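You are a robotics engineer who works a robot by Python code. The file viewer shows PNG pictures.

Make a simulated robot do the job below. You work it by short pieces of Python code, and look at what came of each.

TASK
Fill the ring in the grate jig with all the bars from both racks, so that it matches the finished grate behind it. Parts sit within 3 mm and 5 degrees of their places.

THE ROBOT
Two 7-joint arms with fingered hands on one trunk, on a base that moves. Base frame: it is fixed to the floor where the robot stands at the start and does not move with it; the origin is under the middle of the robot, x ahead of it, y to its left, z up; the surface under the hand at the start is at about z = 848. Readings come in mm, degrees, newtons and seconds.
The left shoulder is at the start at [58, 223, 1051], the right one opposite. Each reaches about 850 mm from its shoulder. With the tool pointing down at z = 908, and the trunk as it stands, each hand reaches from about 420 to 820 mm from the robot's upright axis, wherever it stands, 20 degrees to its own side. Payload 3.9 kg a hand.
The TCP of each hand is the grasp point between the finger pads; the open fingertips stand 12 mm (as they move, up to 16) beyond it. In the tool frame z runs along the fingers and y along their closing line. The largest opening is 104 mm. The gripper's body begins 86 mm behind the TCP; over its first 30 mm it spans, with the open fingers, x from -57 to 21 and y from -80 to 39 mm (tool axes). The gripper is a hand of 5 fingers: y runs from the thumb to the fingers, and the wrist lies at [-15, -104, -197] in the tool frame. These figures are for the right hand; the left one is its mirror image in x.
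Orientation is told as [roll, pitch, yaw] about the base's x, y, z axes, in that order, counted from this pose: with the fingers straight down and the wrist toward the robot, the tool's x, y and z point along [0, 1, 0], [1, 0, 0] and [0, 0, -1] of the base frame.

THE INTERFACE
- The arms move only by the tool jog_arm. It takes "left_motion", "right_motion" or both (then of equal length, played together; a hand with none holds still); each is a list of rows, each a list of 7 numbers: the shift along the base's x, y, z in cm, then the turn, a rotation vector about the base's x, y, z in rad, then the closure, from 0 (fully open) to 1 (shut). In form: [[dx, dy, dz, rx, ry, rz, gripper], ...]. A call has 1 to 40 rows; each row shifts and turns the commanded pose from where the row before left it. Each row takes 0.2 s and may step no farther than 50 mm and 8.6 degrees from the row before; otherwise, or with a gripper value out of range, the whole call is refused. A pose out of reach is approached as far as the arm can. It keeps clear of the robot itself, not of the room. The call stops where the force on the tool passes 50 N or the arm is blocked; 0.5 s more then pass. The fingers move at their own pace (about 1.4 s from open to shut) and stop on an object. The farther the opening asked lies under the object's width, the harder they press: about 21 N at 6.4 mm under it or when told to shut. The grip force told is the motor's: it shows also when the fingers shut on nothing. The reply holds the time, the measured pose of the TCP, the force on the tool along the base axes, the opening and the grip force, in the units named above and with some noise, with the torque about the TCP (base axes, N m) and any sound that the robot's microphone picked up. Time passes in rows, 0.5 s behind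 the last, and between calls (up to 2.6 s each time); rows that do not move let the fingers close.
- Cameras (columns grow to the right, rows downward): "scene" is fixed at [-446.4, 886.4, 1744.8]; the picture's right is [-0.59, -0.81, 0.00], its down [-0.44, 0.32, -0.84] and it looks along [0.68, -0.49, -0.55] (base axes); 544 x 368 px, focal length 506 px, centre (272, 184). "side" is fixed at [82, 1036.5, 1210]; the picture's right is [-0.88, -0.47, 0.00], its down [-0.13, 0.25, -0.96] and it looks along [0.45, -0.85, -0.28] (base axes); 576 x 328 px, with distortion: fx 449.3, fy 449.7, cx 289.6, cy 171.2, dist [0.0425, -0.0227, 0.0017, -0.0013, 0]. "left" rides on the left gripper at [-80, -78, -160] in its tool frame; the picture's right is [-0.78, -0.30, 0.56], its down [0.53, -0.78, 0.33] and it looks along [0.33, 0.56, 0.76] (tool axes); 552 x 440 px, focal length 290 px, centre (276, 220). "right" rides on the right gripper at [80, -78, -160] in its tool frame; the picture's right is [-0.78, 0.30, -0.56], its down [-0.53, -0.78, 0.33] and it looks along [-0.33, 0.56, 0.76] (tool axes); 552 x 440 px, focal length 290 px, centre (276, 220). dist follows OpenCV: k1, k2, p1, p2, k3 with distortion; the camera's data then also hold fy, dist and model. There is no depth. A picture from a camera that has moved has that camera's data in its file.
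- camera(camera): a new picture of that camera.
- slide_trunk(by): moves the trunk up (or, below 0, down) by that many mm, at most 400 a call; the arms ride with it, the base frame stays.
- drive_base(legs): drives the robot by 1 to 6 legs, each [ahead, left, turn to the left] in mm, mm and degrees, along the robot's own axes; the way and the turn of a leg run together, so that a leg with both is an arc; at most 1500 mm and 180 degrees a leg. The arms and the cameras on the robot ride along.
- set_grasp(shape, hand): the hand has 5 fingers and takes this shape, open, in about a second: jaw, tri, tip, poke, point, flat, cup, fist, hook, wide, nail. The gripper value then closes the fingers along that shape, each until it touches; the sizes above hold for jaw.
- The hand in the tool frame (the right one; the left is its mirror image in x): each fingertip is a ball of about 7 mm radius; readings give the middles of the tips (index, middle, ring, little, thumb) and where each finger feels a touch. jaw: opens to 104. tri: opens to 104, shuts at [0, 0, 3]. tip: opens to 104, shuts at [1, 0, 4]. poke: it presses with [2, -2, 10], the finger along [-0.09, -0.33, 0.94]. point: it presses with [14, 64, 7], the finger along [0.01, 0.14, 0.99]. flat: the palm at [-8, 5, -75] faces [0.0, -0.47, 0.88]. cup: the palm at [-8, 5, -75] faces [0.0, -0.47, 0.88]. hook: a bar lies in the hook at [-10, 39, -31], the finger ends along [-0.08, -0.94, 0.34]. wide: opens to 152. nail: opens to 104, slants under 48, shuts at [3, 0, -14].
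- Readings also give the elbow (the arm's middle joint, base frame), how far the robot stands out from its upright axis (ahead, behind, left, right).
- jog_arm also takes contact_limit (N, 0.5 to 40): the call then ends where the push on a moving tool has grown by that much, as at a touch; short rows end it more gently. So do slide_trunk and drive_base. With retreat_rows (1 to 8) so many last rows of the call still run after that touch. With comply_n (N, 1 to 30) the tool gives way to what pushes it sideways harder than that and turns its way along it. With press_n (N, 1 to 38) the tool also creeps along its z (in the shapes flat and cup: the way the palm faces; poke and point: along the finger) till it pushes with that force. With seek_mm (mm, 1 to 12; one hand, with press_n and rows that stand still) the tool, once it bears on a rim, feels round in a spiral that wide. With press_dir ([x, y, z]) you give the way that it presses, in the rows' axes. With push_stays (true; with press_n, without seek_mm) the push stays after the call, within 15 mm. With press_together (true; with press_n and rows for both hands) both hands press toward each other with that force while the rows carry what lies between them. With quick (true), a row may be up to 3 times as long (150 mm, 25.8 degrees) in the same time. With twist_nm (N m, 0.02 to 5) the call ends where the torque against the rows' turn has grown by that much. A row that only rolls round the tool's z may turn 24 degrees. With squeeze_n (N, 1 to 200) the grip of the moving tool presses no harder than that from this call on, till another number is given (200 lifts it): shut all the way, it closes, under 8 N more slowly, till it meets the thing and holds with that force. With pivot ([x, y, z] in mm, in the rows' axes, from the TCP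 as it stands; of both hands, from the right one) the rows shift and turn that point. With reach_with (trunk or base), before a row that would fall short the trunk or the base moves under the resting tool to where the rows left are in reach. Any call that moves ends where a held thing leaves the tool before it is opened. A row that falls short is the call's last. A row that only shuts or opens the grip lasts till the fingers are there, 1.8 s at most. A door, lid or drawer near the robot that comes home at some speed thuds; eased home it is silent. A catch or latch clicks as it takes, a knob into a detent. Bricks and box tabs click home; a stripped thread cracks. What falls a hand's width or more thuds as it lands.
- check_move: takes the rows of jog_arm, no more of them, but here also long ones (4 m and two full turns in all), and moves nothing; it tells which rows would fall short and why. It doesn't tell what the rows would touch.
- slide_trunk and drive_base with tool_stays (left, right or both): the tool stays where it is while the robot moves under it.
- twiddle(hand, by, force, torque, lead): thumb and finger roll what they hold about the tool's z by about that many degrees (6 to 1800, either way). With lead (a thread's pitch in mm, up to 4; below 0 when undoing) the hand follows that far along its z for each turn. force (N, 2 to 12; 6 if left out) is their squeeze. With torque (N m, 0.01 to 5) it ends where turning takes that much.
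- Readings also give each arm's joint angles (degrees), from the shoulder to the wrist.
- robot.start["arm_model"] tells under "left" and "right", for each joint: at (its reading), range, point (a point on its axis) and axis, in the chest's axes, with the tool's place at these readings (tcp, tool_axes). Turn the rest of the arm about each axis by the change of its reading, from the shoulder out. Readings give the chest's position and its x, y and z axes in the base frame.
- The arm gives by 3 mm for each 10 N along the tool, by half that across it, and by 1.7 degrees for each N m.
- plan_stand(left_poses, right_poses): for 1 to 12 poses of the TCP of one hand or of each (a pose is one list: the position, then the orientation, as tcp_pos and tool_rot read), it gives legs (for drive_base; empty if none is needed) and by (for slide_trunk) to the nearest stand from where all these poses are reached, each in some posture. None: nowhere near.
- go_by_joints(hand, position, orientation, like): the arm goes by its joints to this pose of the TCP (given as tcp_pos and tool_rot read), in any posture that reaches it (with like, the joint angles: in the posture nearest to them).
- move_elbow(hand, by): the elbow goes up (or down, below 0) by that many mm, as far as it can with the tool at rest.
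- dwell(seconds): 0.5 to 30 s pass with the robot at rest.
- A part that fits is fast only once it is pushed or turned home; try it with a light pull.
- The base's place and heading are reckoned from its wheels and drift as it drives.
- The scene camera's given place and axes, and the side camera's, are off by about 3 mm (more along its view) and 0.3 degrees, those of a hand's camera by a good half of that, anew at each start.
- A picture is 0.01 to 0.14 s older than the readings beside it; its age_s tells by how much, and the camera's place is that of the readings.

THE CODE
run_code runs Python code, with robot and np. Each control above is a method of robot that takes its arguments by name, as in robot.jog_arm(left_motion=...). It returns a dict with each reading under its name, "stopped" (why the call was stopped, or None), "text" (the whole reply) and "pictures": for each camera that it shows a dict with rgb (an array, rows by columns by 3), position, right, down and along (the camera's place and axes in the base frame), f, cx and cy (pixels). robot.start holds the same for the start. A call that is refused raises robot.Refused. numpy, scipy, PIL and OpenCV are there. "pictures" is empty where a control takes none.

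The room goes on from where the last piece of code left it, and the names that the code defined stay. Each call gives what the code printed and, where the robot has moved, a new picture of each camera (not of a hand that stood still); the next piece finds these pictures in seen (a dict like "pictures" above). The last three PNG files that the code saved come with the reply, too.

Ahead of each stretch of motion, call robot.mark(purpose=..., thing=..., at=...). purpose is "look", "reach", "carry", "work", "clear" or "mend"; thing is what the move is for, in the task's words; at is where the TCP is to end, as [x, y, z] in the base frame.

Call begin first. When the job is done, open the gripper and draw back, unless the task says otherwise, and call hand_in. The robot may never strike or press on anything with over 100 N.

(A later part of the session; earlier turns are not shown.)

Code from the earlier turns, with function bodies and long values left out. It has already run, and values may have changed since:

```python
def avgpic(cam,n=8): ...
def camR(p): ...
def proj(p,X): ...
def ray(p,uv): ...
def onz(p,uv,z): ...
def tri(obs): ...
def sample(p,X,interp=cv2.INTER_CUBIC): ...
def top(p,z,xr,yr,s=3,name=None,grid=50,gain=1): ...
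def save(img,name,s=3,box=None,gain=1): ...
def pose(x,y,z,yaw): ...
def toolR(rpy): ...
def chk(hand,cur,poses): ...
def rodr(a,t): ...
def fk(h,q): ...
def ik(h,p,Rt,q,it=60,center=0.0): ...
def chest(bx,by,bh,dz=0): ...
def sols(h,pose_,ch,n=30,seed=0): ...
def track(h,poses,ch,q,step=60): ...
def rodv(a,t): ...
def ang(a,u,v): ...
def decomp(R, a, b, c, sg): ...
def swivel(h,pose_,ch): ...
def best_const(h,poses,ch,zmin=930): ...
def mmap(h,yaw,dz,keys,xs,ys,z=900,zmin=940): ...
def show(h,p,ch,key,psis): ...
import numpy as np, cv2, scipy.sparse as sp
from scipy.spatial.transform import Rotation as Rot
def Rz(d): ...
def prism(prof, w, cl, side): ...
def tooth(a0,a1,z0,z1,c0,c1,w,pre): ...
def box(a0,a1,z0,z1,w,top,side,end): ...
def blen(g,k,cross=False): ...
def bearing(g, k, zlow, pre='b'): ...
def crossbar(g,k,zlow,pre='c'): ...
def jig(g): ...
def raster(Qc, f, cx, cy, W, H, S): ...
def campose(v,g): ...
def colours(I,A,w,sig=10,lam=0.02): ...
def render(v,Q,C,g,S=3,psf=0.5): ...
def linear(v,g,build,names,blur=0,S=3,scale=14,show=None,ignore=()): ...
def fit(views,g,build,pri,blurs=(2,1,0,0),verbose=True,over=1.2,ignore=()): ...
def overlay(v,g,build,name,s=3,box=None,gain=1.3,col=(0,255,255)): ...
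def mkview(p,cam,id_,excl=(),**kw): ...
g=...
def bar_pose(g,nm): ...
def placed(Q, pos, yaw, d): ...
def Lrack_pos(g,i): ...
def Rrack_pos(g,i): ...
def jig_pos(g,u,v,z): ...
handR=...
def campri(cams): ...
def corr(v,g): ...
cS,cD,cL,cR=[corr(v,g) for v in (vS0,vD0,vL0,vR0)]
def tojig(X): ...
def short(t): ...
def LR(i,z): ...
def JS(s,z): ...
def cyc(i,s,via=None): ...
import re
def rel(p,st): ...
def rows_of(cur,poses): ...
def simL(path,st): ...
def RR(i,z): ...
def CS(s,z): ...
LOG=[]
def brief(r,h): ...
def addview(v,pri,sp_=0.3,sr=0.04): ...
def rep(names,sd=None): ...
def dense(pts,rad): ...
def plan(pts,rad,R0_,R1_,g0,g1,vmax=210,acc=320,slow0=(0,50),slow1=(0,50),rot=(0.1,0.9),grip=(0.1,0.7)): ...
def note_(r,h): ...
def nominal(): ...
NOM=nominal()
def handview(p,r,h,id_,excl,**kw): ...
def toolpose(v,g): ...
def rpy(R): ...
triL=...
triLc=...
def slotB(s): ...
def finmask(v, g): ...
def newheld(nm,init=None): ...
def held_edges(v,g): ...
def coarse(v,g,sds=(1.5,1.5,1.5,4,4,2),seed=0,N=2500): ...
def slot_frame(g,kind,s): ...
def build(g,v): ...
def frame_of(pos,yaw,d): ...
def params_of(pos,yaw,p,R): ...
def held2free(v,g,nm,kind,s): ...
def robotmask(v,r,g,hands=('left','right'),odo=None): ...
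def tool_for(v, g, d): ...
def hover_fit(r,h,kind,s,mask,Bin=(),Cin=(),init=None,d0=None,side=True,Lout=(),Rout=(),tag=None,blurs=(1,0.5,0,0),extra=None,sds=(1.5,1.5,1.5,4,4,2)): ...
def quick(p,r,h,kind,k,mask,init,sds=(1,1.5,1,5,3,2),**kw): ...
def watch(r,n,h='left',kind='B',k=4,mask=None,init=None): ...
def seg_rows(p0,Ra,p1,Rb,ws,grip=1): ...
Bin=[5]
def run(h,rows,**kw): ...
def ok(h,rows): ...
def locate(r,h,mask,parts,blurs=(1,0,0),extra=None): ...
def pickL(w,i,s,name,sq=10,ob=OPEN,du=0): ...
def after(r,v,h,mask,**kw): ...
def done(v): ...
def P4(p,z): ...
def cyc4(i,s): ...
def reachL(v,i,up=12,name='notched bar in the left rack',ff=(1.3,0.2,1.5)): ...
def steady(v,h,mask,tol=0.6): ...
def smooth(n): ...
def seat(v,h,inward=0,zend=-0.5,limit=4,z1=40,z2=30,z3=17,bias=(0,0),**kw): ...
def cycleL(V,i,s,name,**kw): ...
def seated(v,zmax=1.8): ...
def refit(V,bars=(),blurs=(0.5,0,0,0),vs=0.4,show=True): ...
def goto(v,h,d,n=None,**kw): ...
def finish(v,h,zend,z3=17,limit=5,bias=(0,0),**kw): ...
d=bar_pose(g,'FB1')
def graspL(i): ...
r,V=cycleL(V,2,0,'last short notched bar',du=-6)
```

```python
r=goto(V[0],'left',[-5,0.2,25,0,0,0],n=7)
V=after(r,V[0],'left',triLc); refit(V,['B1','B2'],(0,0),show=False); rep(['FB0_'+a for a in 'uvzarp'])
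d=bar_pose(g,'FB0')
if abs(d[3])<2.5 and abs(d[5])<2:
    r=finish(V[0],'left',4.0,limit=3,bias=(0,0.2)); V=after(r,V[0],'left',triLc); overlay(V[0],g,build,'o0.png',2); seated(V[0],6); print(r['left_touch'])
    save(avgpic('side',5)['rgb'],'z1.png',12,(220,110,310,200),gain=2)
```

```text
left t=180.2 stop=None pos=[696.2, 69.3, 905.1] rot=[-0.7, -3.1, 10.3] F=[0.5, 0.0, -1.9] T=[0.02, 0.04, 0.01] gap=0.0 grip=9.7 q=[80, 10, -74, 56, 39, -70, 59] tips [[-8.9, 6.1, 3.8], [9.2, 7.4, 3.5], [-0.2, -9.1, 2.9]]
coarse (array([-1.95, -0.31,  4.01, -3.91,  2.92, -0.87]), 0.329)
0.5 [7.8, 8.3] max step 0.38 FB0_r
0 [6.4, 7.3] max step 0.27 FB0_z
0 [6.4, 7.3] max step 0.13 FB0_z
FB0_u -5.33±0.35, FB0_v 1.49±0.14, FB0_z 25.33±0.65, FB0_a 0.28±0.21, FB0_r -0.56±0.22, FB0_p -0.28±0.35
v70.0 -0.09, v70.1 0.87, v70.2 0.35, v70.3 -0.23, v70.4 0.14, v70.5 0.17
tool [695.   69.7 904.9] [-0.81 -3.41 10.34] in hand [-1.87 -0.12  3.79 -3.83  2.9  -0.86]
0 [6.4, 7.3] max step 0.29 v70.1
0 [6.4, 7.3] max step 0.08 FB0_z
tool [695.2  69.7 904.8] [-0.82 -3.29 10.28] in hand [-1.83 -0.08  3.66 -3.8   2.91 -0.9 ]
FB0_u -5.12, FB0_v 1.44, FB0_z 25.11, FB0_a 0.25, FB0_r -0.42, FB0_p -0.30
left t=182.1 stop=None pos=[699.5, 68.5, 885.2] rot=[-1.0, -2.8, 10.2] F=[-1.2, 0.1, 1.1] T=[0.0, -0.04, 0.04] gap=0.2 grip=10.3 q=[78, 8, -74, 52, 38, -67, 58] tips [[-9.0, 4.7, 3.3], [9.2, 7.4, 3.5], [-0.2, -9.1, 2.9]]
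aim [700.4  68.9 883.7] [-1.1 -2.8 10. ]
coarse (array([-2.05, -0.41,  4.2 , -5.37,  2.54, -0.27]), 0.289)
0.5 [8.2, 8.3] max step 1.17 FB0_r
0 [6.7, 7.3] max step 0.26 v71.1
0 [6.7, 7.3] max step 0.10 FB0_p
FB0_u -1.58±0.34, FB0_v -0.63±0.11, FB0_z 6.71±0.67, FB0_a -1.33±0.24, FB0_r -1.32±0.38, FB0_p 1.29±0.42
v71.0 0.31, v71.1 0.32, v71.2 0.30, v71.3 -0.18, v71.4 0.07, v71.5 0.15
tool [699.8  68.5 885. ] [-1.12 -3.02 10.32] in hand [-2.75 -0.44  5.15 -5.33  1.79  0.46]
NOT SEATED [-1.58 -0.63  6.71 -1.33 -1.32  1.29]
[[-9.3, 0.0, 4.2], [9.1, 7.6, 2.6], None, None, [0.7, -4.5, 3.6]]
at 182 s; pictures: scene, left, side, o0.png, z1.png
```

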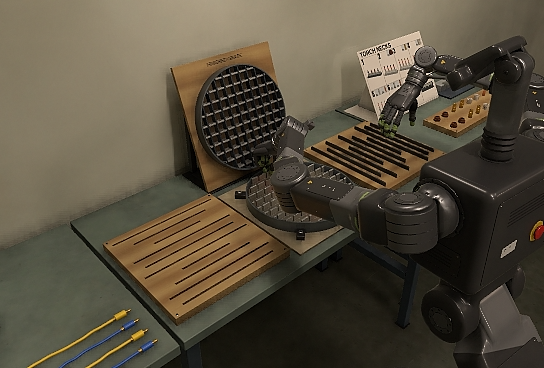

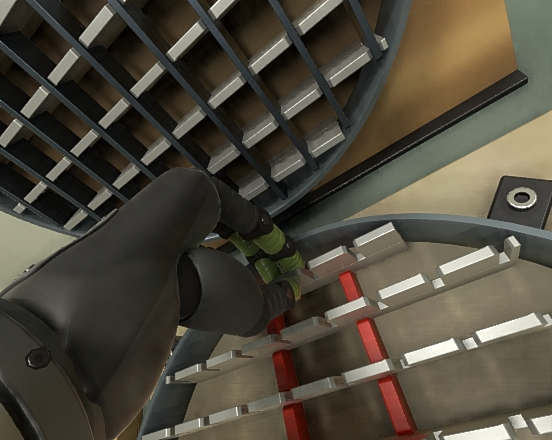

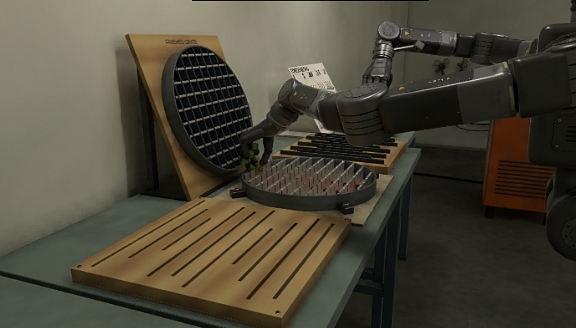

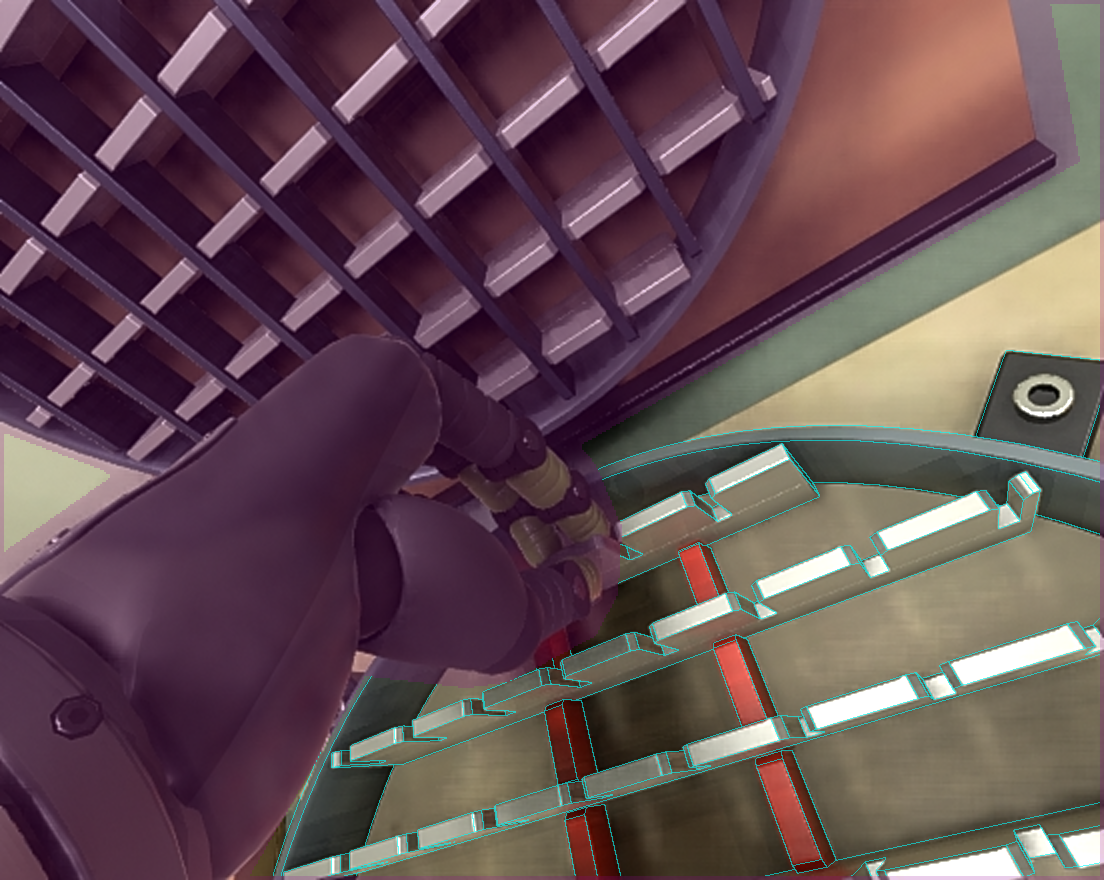

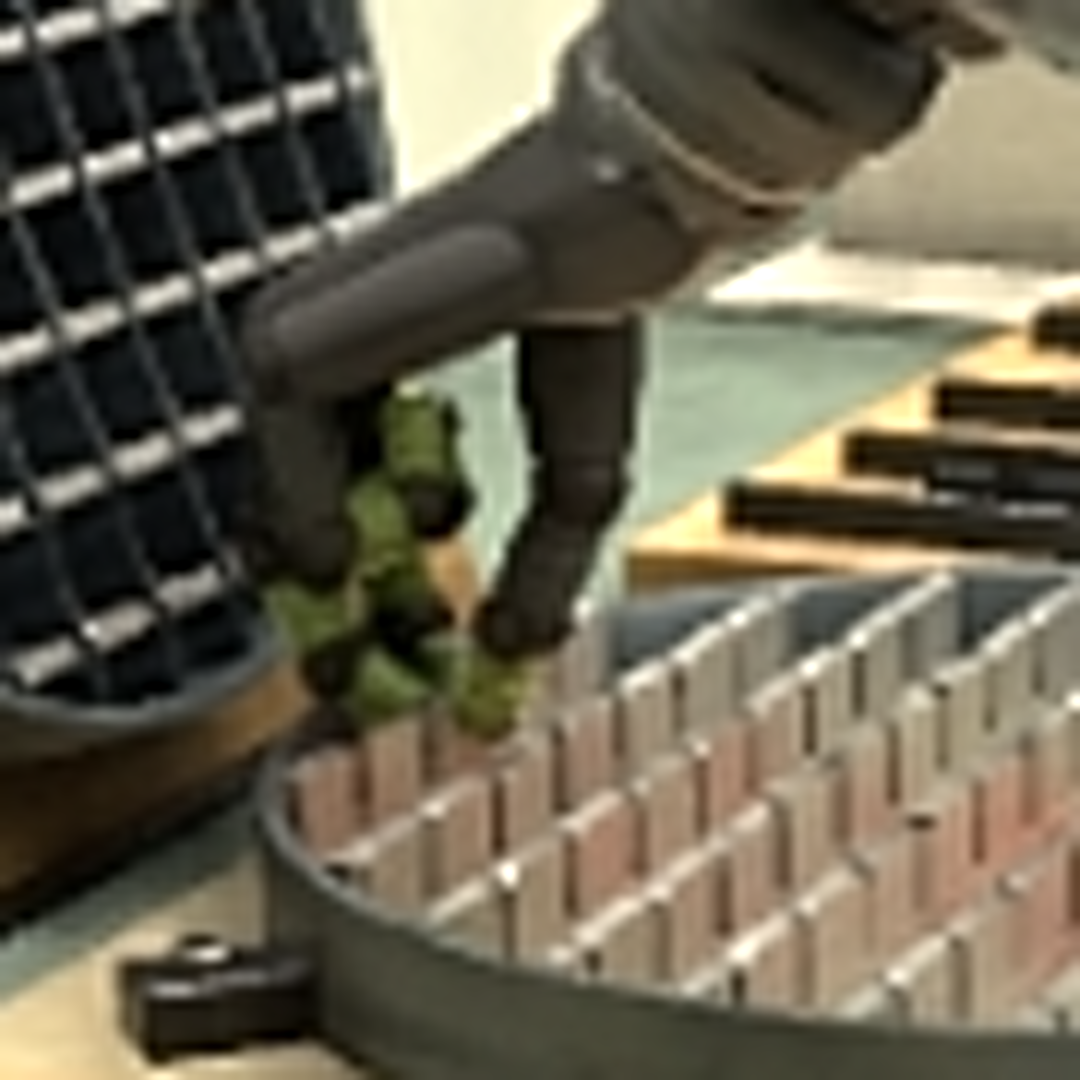

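```python
C0=np.array(r['chest position']); CR0=np.array(r['chest axes']).T; YA=6.22
Rg=[RR(9,872),RR(9,925),RR(0,872),CS(0,880),CS(0,925),CS(3,880),CS(6,880),CS(9,925)]
for bx in [110,140,170,200]:
    print(bx,[(by,bh,[round(x) for x in (best_const('right',Rg,chest(bx,by,bh,0),960) or {(-1,1):(0,0,0)})[(-1,1)]]) for by,bh in [(-50,0),(0,0),(-50,6),(0,6),(-20,0)]])
curR=list(r['right_tcp_pos'])+list(r['right_tool_rot'])
def simR(path,st):
    rr=rows_of(curR,[rel(p,st) for p in path]); lr=[[-25,30,12,0,0,0,0.9]]+[[0,0,0,0,0,0,0.9]]*(len(rr)-1)
    t=robot.check_move(left_motion=lr,right_motion=rr)['text'].split('\n')[0]
    return 'ok' if 'every row' in t else re.sub(r' \(1 is at the shoulder\)| hand would fall short','',t)[:95]
def cycR(i,s): return [RR(i,925),RR(i,873),RR(i,925),CS(s,925),CS(s,882),CS(s,925)]
def yawed(path,d): return [p[:5]+[p[5]+d] for p in path]
for st in [(110,0,0,0),(140,0,0,0),(170,0,0,0),(140,-30,0,0),(140,30,0,0)]:
    print(st,[simR(yawed(cycR(9,7)+cycR(3,9)+cycR(6,0)+cycR(7,4)[:-1],d),st) for d in (-6,0,6)])
m=np.zeros((440,552),np.uint8); cv2.fillPoly(m,[triL.astype(np.int32)],1)
ringpts=np.array([jig_pos(g,u,v_,50) for u in np.linspace(-160,160,17) for v_ in np.linspace(-160,160,17) if u*u+v_*v_<166**2])
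for pos in [(560,400,1020),(600,400,1020),(600,380,1050),(640,400,1020)]:
    o=[]
    for yaw in (-30,-45,-60,-75):
        Rt=toolR([0,0,yaw]); t_,M=NOM['left']; Rc=M@Rt.T; uv=proj(dict(position=np.array(pos)+Rt@t_,right=Rc[0],down=Rc[1],along=Rc[2],f=290,cx=276,cy=220),ringpts).astype(int)
        inn=(uv[:,0]>3)&(uv[:,0]<548)&(uv[:,1]>3)&(uv[:,1]<436); o.append((yaw,round(float((m[uv[inn,1],uv[inn,0]]==0).sum()/len(uv)),2)))
    print(pos,o)
```

```text
110 [(-50, 0, [10, 10, 84]), (0, 0, [0, 0, 0]), (-50, 6, [18, 18, 100]), (0, 6, [19, 19, 112]), (-20, 0, [16, 15, 96])]
140 [(-50, 0, [12, 12, 84]), (0, 0, [19, 18, 112]), (-50, 6, [16, 14, 112]), (0, 6, [22, 14, 116]), (-20, 0, [17, 16, 104])]
170 [(-50, 0, [12, 11, 108]), (0, 0, [16, 13, 116]), (-50, 6, [13, 6, 56]), (0, 6, [19, 4, 60]), (-20, 0, [14, 13, 116])]
200 [(-50, 0, [10, 5, 56]), (0, 0, [13, 4, 56]), (-50, 6, [10, 1, 56]), (0, 6, [13, 0, 56]), (-20, 0, [12, 4, 56])]
(110, 0, 0, 0) ['ok', 'right: row 2, 3 (row 2: the arm is stretched; short by 35.0 mm and 0.0 degrees; another posture', 'right: row 1, 2, 3 (row 1: the arm is stretched; short by 11.0 mm and 0.0 degrees; another post']
(140, 0, 0, 0) ['ok', 'ok', 'ok']
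(170, 0, 0, 0) ['ok', 'ok', 'ok']
(140, -30, 0, 0) ['ok', 'ok', 'ok']
(140, 30, 0, 0) ['ok', 'ok', 'right: row 2, 3 (row 2: the arm is stretched; short by 35.0 mm and 0.0 degrees; another posture']
(560, 400, 1020) [(-30, 0.31), (-45, 0.48), (-60, 0.67), (-75, 0.88)]
(600, 400, 1020) [(-30, 0.24), (-45, 0.4), (-60, 0.59), (-75, 0.77)]
(600, 380, 1050) [(-30, 0.34), (-45, 0.52), (-60, 0.75), (-75, 0.91)]
(640, 400, 1020) [(-30, 0.16), (-45, 0.3), (-60, 0.48), (-75, 0.67)]
at 182 s; pictures: scene, side
```

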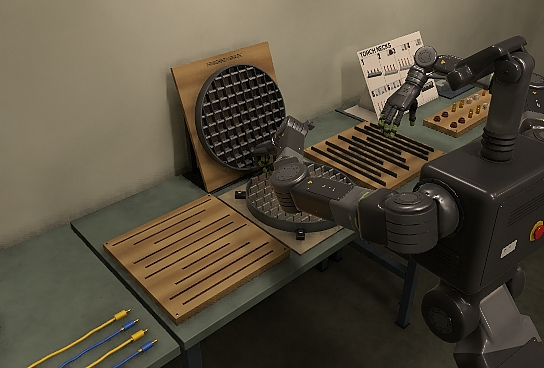

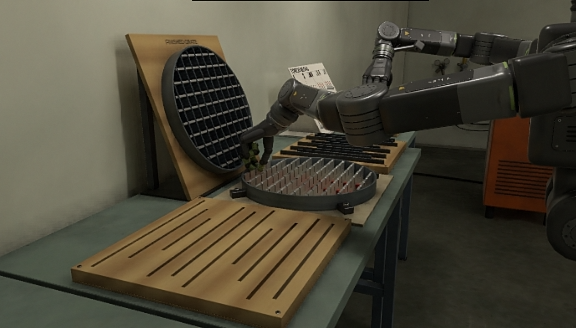

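```python
print('table leg',onz(cS,np.array([402.5,326]),0))
v=V[0]; tp,tR=toolpose(v,g); g['FB0_v']=0.; done(v)
d1=Rz(g['ja'])@[-1.0,0,2.0]; p1=tp+d1; park=np.array([400,420,1040.]); Rp=toolR([0,0,-78])
rows=plan([p1,p1+[-4,0,60],np.array([560,300,1010.]),park],[(40,80),(120,120)],tR,Rp,0.91,0.8,vmax=220,slow0=(10,60),rot=(0.2,0.95),grip=(0.2,0.6))
if ok('left',[list(d1/10)+[0,0,0,0.91]]+rows):
    robot.mark(purpose='clear',thing='last short notched bar',at=park.tolist())
    r=run('left',[[float(x) for x in d1/10]+[0,0,0,0.91],[0,0,0,0,0,0,0.91]]+rows)
```

```text
table leg [ 4.54988649e+02 -4.82791857e+02 -2.27373675e-13]
Traceback (most recent call last):
  File "code64", line 8, in <module>
    r=run('left',[[float(x) for x in d1/10]+[0,0,0,0.91],[0,0,0,0,0,0,0.91]]+rows)
  File "code42", line 8, in run
    r=getattr(robot,'jog_arm')(**{h+'_motion':rows},**kw); LOG.append(r); note_(r,h)
Refused: row 13 steps farther than a row can; nothing moved
at 182 s; pictures: scene, side
```

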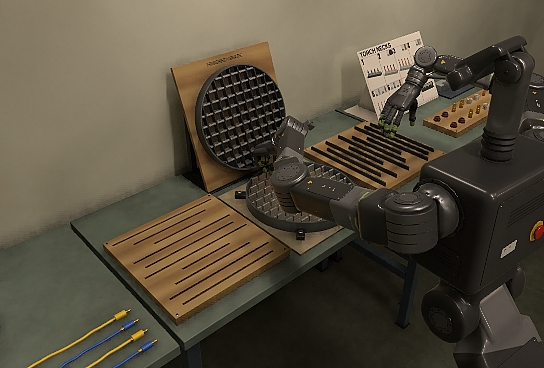

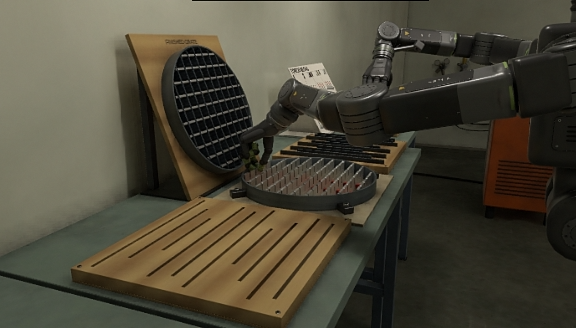

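```python
rows=plan([p1,p1+[-4,0,60],np.array([560,300,1010.]),park],[(40,80),(120,120)],tR,Rp,0.91,0.8,vmax=150,slow0=(10,60),rot=(0.1,1.0),grip=(0.2,0.6))
print(len(rows),np.degrees(np.linalg.norm(np.array(rows)[:,3:6],axis=1)).max(),Bin)
if ok('left',[list(d1/10)+[0,0,0,0.91]]+rows):
    r=run('left',[[float(x) for x in d1/10]+[0,0,0,0.91],[0,0,0,0,0,0,0.91]]+rows)
```

```text
23 8.113143728779763 [5, 9, 8, 7, 6, 4, 3, 2, 1, 0]
left t=188.1 stop=None pos=[400.7, 419.8, 1039.3] rot=[-0.2, 0.5, -78.0] F=[-0.2, -0.2, -0.5] T=[0.02, 0.0, 0.01] gap=17.3 grip=0.2 q=[73, 78, -52, 88, 119, -94, -63] tips [[-8.0, 17.5, 3.5], [7.7, 16.9, 4.0], [0.3, -18.1, 3.2]]
at 188 s; pictures: scene, left, side
```

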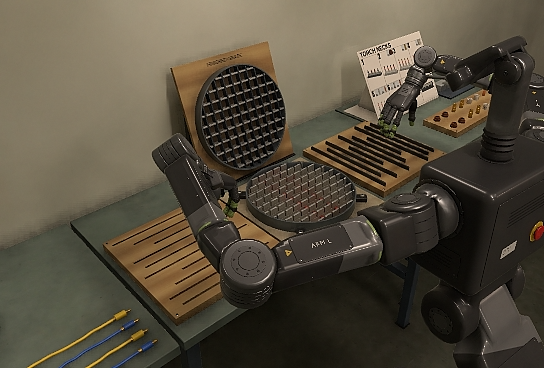

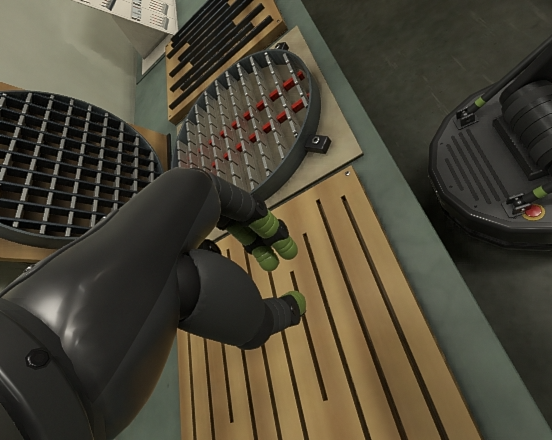

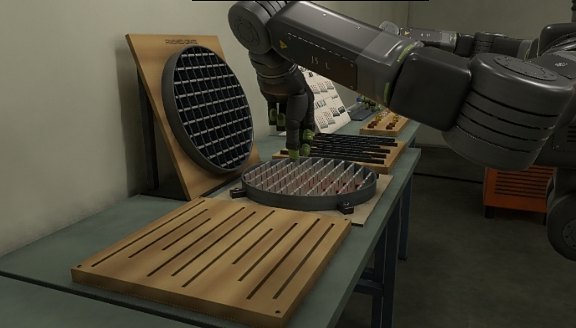

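```python
kw=dict(Bin=list(Bin),Lout=list(range(10)))
a=handview(avgpic('left',4),r,'left','wL',[triL],**kw); finmask(a,g); robotmask(a,r,g,['right'])
b=handview(avgpic('right',4),r,'right','wR',[handR],**kw); finmask(b,g); robotmask(b,r,g,['left'])
c=mkview(avgpic('scene',6),'scene','wS',**kw); finmask(c,g); robotmask(c,r,g)
d=mkview(avgpic('side',6),'side','wD',**kw); finmask(d,g); robotmask(d,r,g)
pr={}; addview(a,pr,1,0.2); addview(b,pr,1,0.2)
for s in range(10):
    for x,s_ in zip('uvzar',(0.6,0.8,3 if s==0 else 0.4,0.4,1.5)): pr['B%d_%s'%(s,x)]=(g['B%d_v'%s] if x=='v' else 0,s_)
for n in 'rx ry rz rhh'.split(): pr[n]=(g[n],1)
pr['ra']=(g['ra'],0.2); pr['ct']=(4,0.5); pr['Rc']=(g['Rc'],0.5)
sd=fit([a,b,c,d],g,build,pr,(1,0.5,0,0),over=1.2)
for s in range(10): print(s,np.round(bar_pose(g,'B%d'%s),2),round(sd['B%d_v'%s],2))
rep('rx ry rz rhh ra ct Rc'.split(),sd); W0=[a,b,c,d]
overlay(a,g,build,'o1.png',6,(150,0,380,220),gain=1.6); overlay(b,g,build,'o2.png',6,(180,40,420,270),gain=1.6)
```

```text
1 [12.4, 11.1, 13.2, 8.4] max step 2.50 wL.0
0.5 [9.4, 8.1, 12.5, 8.0] max step 0.84 wL.2
0 [7.9, 6.5, 11.1, 7.0] max step 0.43 B1_r
0 [7.7, 6.4, 11.1, 7.0] max step 0.43 B5_r
0 [ 0.22  0.41  0.14  0.03 -0.66  0.  ] 0.59
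1 [-0.12  0.19  0.22 -0.08 -0.82  0.  ] 0.41
2 [-0.08  1.28  0.36  0.19 -0.59  0.  ] 0.33
3 [-0.38 -0.07  0.45  0.27 -1.02  0.  ] 0.25
4 [-0.63  0.11  0.47 -0.17 -1.46  0.  ] 0.22
5 [-0.7   0.89  0.53 -0.   -1.52  0.  ] 0.2
6 [-0.46  0.61  0.54  0.06 -1.56  0.  ] 0.21
7 [-0.45  0.15  0.36  0.1  -1.06  0.  ] 0.24
8 [ 0.2  -0.3   0.22  0.03  0.11  0.  ] 0.56
9 [ 0.1   0.52  0.09  0.   -0.08  0.  ] 0.76
rx 611.96±0.15, ry -328.54±0.09, rz 864.32±0.08, rhh 12.93±0.09, ra 6.21±0.03, ct 3.88±0.06, Rc 164.21±0.11
at 188 s; pictures: o1.png, o2.png
```

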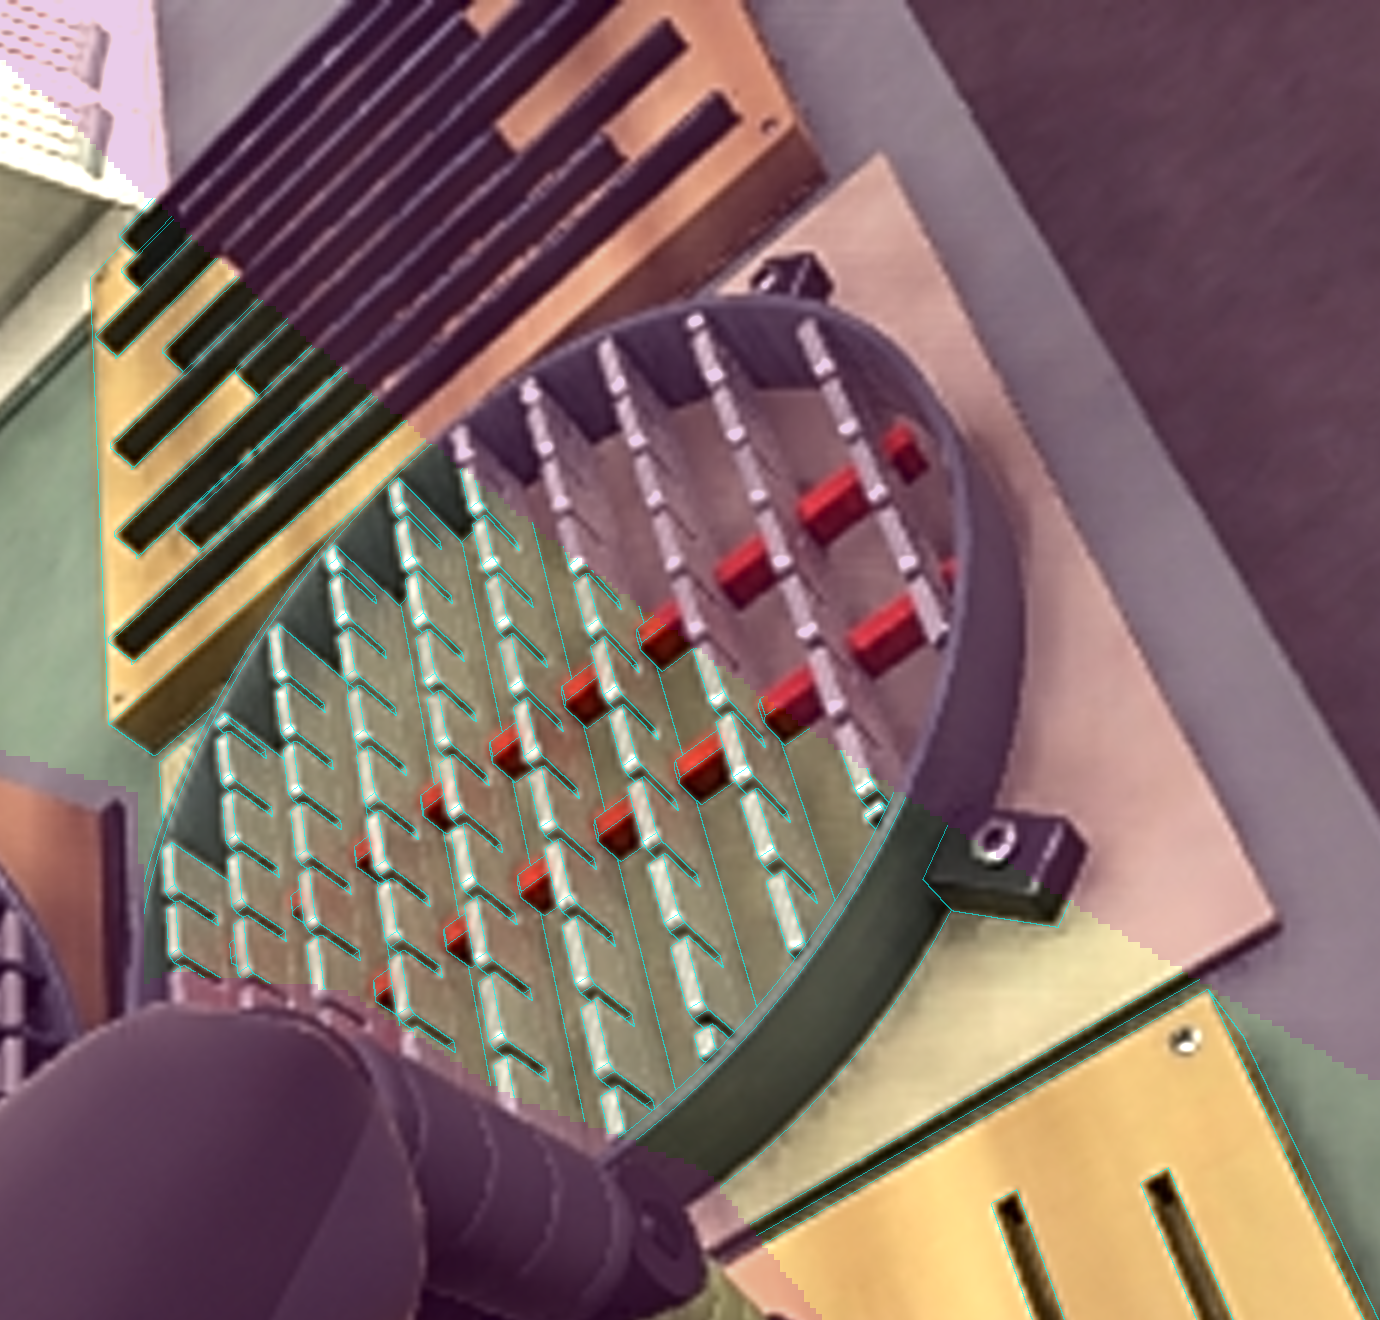

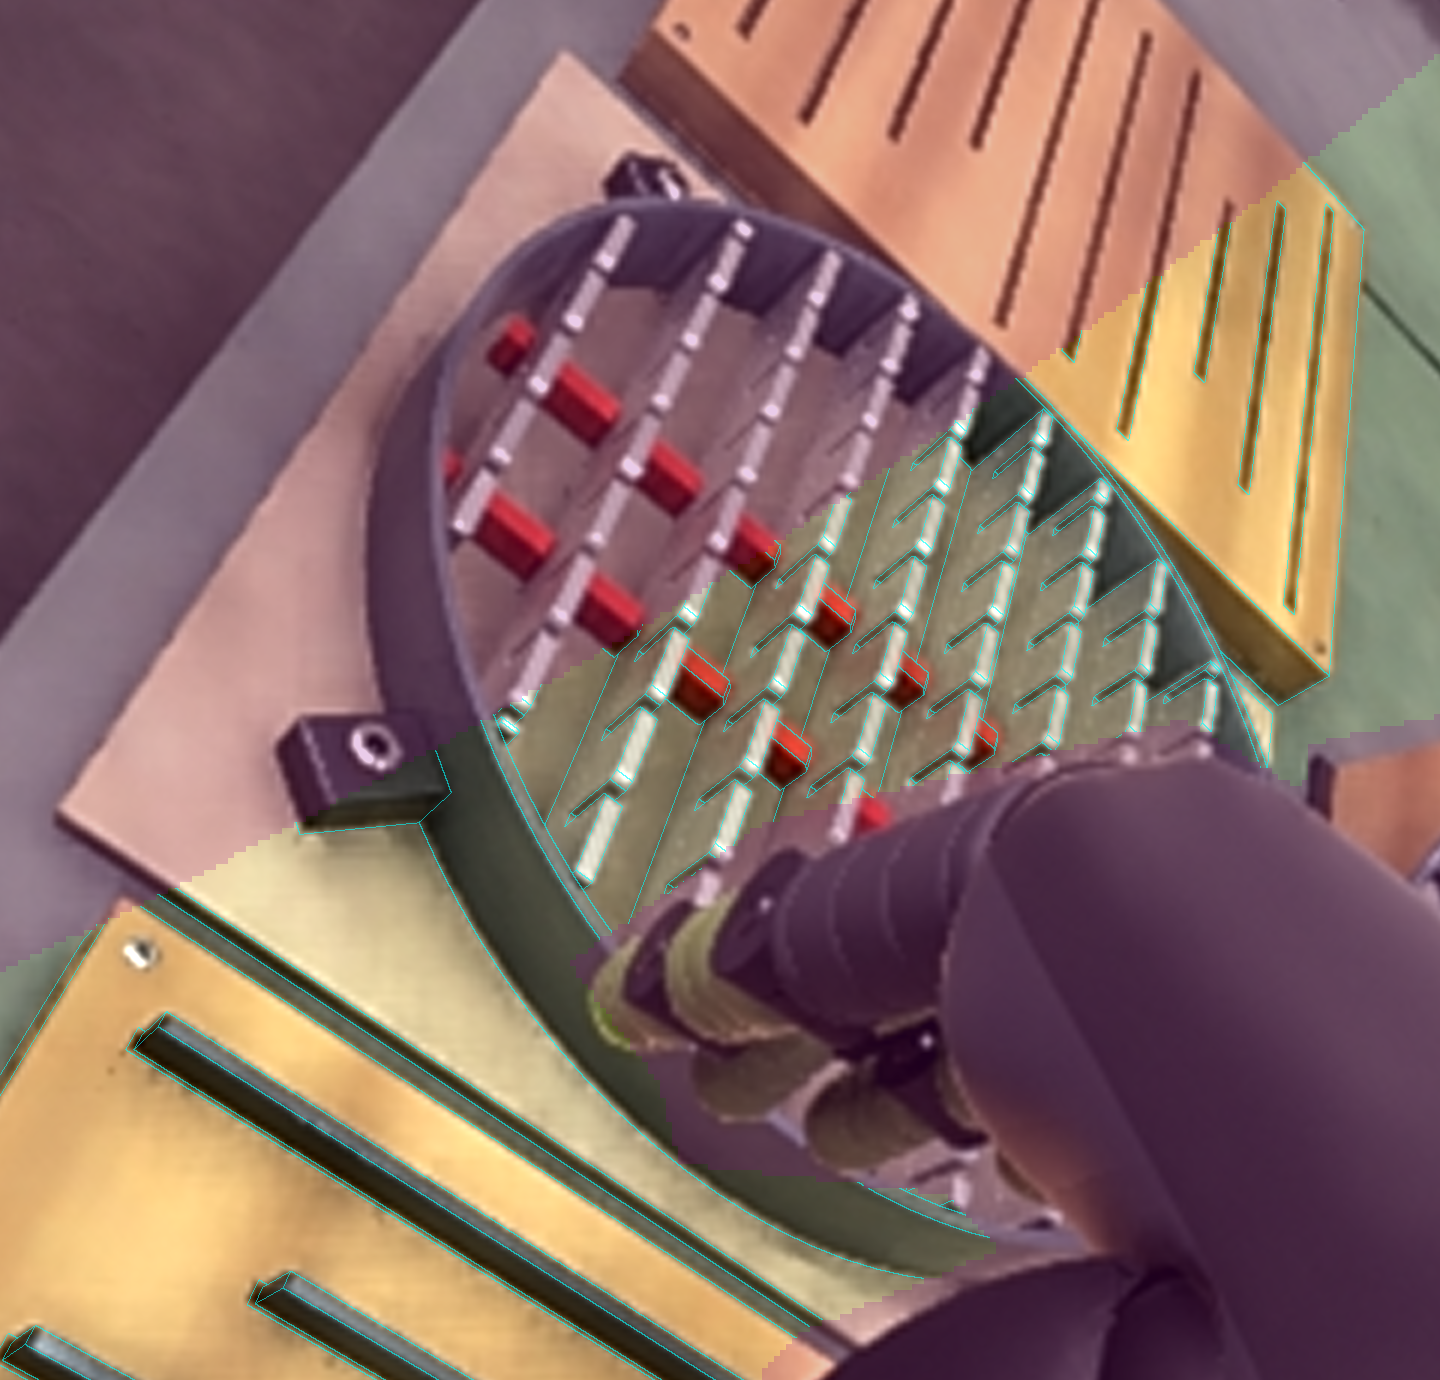

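```python
def robotmask(v,r,g,hands=('left','right'),odo=None):
    R,p=campose(v,g); caps=[]; c=np.array(r['chest position']); CR=np.array(r['chest axes']).T
    for h in hands:
        pts=fk(h,r[h+'_joint angles'])[2]@CR.T+c; tp_=np.array(r[h+'_tcp_pos']); Rt=toolR(r[h+'_tool_rot']); sx=1 if h=='right' else -1
        T=lambda q: tp_+Rt@(np.array(q,float)*[sx,1,1])
        caps+=[(pts[1],pts[3],75),(pts[3],pts[5],62),(pts[5],T([-15,-55,-135]),48),(T([-15,-55,-135]),T([-17,15,-80]),45),(T([0,-45,-110]),T([0,-40,-50]),22),(T([80,-78,-160]),T([20,-80,-170]),38)]
        tips=np.array(r[h+'_fingertips'])*[sx,1,1]
        caps+=[(T([0,-40,-50]),T(tips[4]),13)]
        for k in range(4):
            mid=[tips[k][0],max(tips[k][1],10)+22,-28]; caps+=[(T([tips[k][0],25,-80]),T(mid),14),(T(mid),T(tips[k]),12)]
    for yy in (-80,80):
        for xx in (-110,10): caps.append((c+CR@[xx,yy,20],c+CR@[xx,yy,-170],115))
    caps+=[(c+CR@[-30,0,100],c+CR@[-30,0,380],60),(c+CR@[-30,0,380],c+CR@[130,0,330],70)]
    H,W=v['mask'].shape; u,w=np.meshgrid(np.arange(0,W,2)+1.,np.arange(0,H,2)+1.); d=np.stack([(u-v['cx'])/v['f'],(w-v['cy'])/v['f'],np.ones_like(u)],-1); d=(d/np.linalg.norm(d,axis=-1,keepdims=True)).astype(np.float32)
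    m=np.zeros(u.shape,bool)
    for a,b,rad in caps:
        for t in np.linspace(0,1,9):
            X=R@(a+(b-a)*t-p); n=np.linalg.norm(X)
            if n>rad*1.1: m|=d@(X/n).astype(np.float32)>np.sqrt(1-(rad/n)**2)
    v['mask']&=1-cv2.resize(m.astype(np.uint8),(W,H),interpolation=cv2.INTER_NEAREST)
for s in range(10):
    for x in 'uzar': g['B%d_%s'%(s,x)]=0.
    g['B%d_a'%s]={2:0.2,3:0.25,4:-0.15}.get(s,0.)
g.update(bh=35.6,ct=4.0,Rc=164.3); Lout=list(range(10))
robot.mark(purpose='reach',thing='dark bars in the right rack',at=(np.array(r['right_tcp_pos'])+[160,-10,0]).tolist())
r=robot.drive_base(legs=[[160,-10,0]]); LOG.append(r); print(r['text'])
if not r['stopped']:
    r=robot.set_grasp(shape='tip',hand='right'); LOG.append(r); print(brief(r,'right'),r['right_fingertips'])
```

```text
time: 190.2
left_tcp_pos: [559.1, 408.7, 1038.8]
left_tool_rot: [-0.1, 0.5, -78.1]
left_contact_force: [-0.6, -0.4, 0.2]
left_torque: [0.0, -0.03, -0.02]
left_finger_gap: 17.3
left_grip_force: 0.1
left_shape: tri
left_fingertips: [[-8.0, 17.5, 3.5], [7.7, 16.9, 4.0], [25.2, -7.5, -55.0], [35.6, -8.0, -62.2], [0.3, -18.1, 3.2]]
left_joint angles: [73.1, 78.3, -51.5, 88.0, 119.4, -94.2, -63.2]
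left_elbow: [263.9, 531.9, 1143.6]
right_tcp_pos: [638.2, -299.9, 1020.0]
right_tool_rot: [0.1, 0.1, 96.0]
right_contact_force: [0.2, -0.4, -0.2]
right_torque: [0.05, 0.0, 0.0]
right_finger_gap: 103.7
right_grip_force: 0.1
right_shape: jaw
right_fingertips: [[6.1, 58.8, 2.6], [-10.7, 59.1, 3.7], [-28.1, 59.2, -0.4], [-43.0, 56.6, -19.7], [0.2, -59.0, 2.2]]
right_joint angles: [100.1, 56.8, -90.2, 78.6, -51.8, 85.7, 106.6]
right_elbow: [376.2, -497.9, 1179.5]
trunk travel left (down, up): [-274.0, 117.0]
robot x, y, heading: [158.1, -9.4, -0.0]
stands out: [556.0, 382.0, 603.0, 548.0]
chest position: [144.5, -9.6, 1159.7]
chest axes: [[0.9987, -0.0015, -0.0517], [0.0015, 1.0, -0.0005], [0.0517, 0.0004, 0.9987]]
right t=191.1 stop=None pos=[638.5, -299.9, 1020.0] rot=[0.1, 0.1, 96.0] F=[-0.2, -0.8, -0.2] T=[0.0, 0.04, 0.02] gap=97.8 grip=0.1 q=[100, 57, -90, 78, -52, 86, 106] [[-0.6, 57.7, 2.7], [-9.0, -2.8, -42.5], [-26.6, -8.0, -50.0], [-36.8, -9.8, -55.1], [0.2, -59.0, 2.2]]
at 191 s; pictures: scene, right, left, side
```

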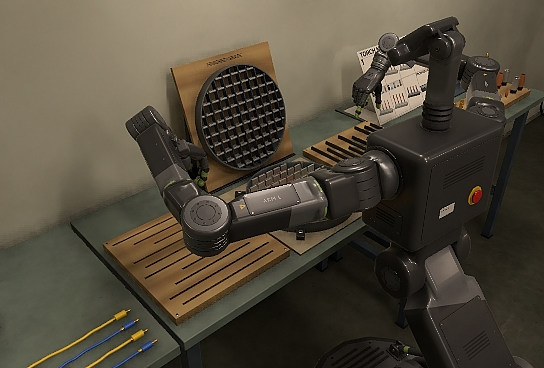

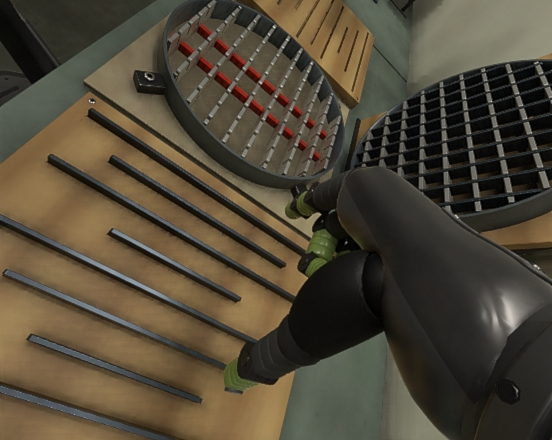

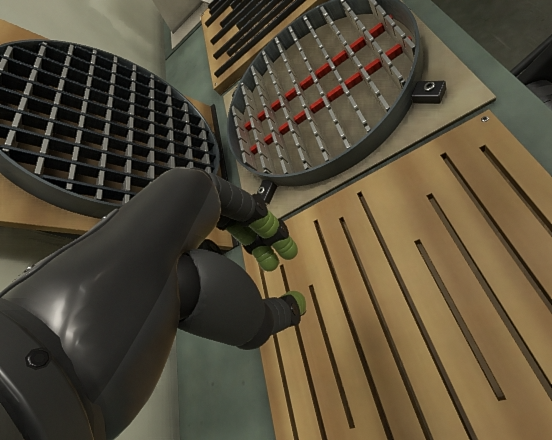

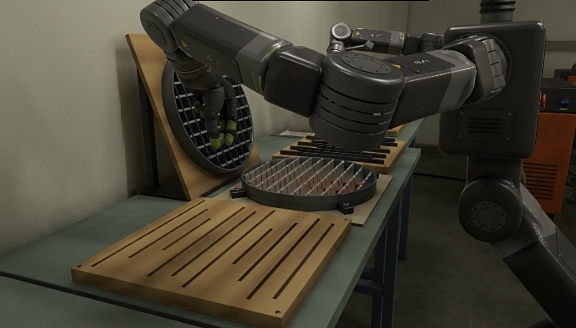

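```python
g['_campre']=g['_campre']+['od']; g.update({'od.x':0.,'od.y':0.,'od.h':0.}); EX=dict(odo='od')
kw=dict(Bin=list(Bin),Lout=list(range(10)),odo='od')
tipRo=np.concatenate([handR[:13],np.array([(1000,785),(930,850),(880,800),(900,700),(840,660)])/3])
a=handview(avgpic('left',4),r,'left','xL',[triL],**kw); finmask(a,g); robotmask(a,r,g,['right'])
b=handview(avgpic('right',4),r,'right','xR',[handR,tipRo],**kw); finmask(b,g); robotmask(b,r,g,['left'])
pr={'od.x':(0,5),'od.y':(0,5),'od.h':(0,0.5)}; addview(a,pr,0.7,0.11); addview(b,pr,0.7,0.11)
sd=fit([a,b],g,build,pr,(2,1.5,0.7,0),over=1.2); rep(pr,sd)
g['pg']=0.8
for n in 'rx ry rz rhh'.split(): pr[n]=(g[n],0.5)
pr['ct']=(4,0.3); pr['Rc']=(g['Rc'],0.5); pr['pg']=(0.8,0.3)
for s in range(10): pr['B%d_v'%s]=(g['B%d_v'%s],0.3)
for i in range(8): g['R%d_v'%i]=0.; g['R%d_u'%i]=0.; pr['R%d_v'%i]=(0,0.7); pr['R%d_u'%i]=(0,0.4)
sd=fit([a,b],g,build,pr,(0.5,0,0),over=1.2); rep(pr,sd)
overlay(b,g,build,'o1.png',3); overlay(a,g,build,'o2.png',5,(190,0,500,230))
```

```text
2 [12.3, 12.8] max step 0.73 xR.2
1.5 [10.5, 8.9] max step 0.24 od.x
0.7 [9.7, 8.3] max step 0.34 od.y
0 [7.7, 6.9] max step 0.25 xR.0
od.x -0.06±0.50, od.y 0.20±0.50, od.h 0.10±0.05, xL.0 0.26±0.51, xL.1 -0.31±0.50, xL.2 0.11±0.35, xL.3 0.12±0.03, xL.4 0.02±0.02, xL.5 -0.03±0.04, xR.0 0.08±0.51, xR.1 0.10±0.51, xR.2 0.57±0.35, xR.3 0.03±0.03, xR.4 -0.17±0.02, xR.5 -0.12±0.04
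0.5 [8.5, 7.6] max step 0.64 R6_v
0 [7.1, 6.7] max step 0.25 R6_v
0 [7.1, 6.7] max step 0.11 R5_v
od.x -0.05±0.50, od.y 0.25±0.50, od.h 0.08±0.05, xL.0 0.02±0.51, xL.1 -0.56±0.50, xL.2 0.04±0.35, xL.3 0.16±0.03, xL.4 -0.03±0.02, xL.5 -0.01±0.04, xR.0 0.21±0.51, xR.1 -0.17±0.51, xR.2 0.53±0.36, xR.3 0.08±0.03, xR.4 -0.15±0.02, xR.5 -0.08±0.04, rx 611.99±0.10, ry -328.65±0.08, rz 864.05±0.09, rhh 12.87±0.08, ct 4.03±0.03, Rc 164.25±0.09, pg 0.57±0.01, B0_v 0.66±0.20, B1_v 0.27±0.19, B2_v 1.22±0.17, B3_v -0.11±0.16, B4_v 0.01±0.16, B5_v 0.85±0.16, B6_v 0.57±0.14, B7_v 0.08±0.16, B8_v -0.23±0.17, B9_v 0.74±0.18, R0_v 0.14±0.25, R0_u -0.36±0.08, R1_v -0.14±0.25, R1_u -0.31±0.08, R2_v 0.13±0.26, R2_u -0.34±0.07, R3_v 0.35±0.37, R3_u -0.32±0.06, R4_v -0.04±0.43, R4_u -0.35±0.05, R5_v 0.22±0.41, R5_u -0.30±0.05, R6_v 0.39±0.27, R6_u -0.09±0.03, R7_v -0.40±0.51, R7_u 0.08±0.06
at 193 s; pictures: o1.png, o2.png
```

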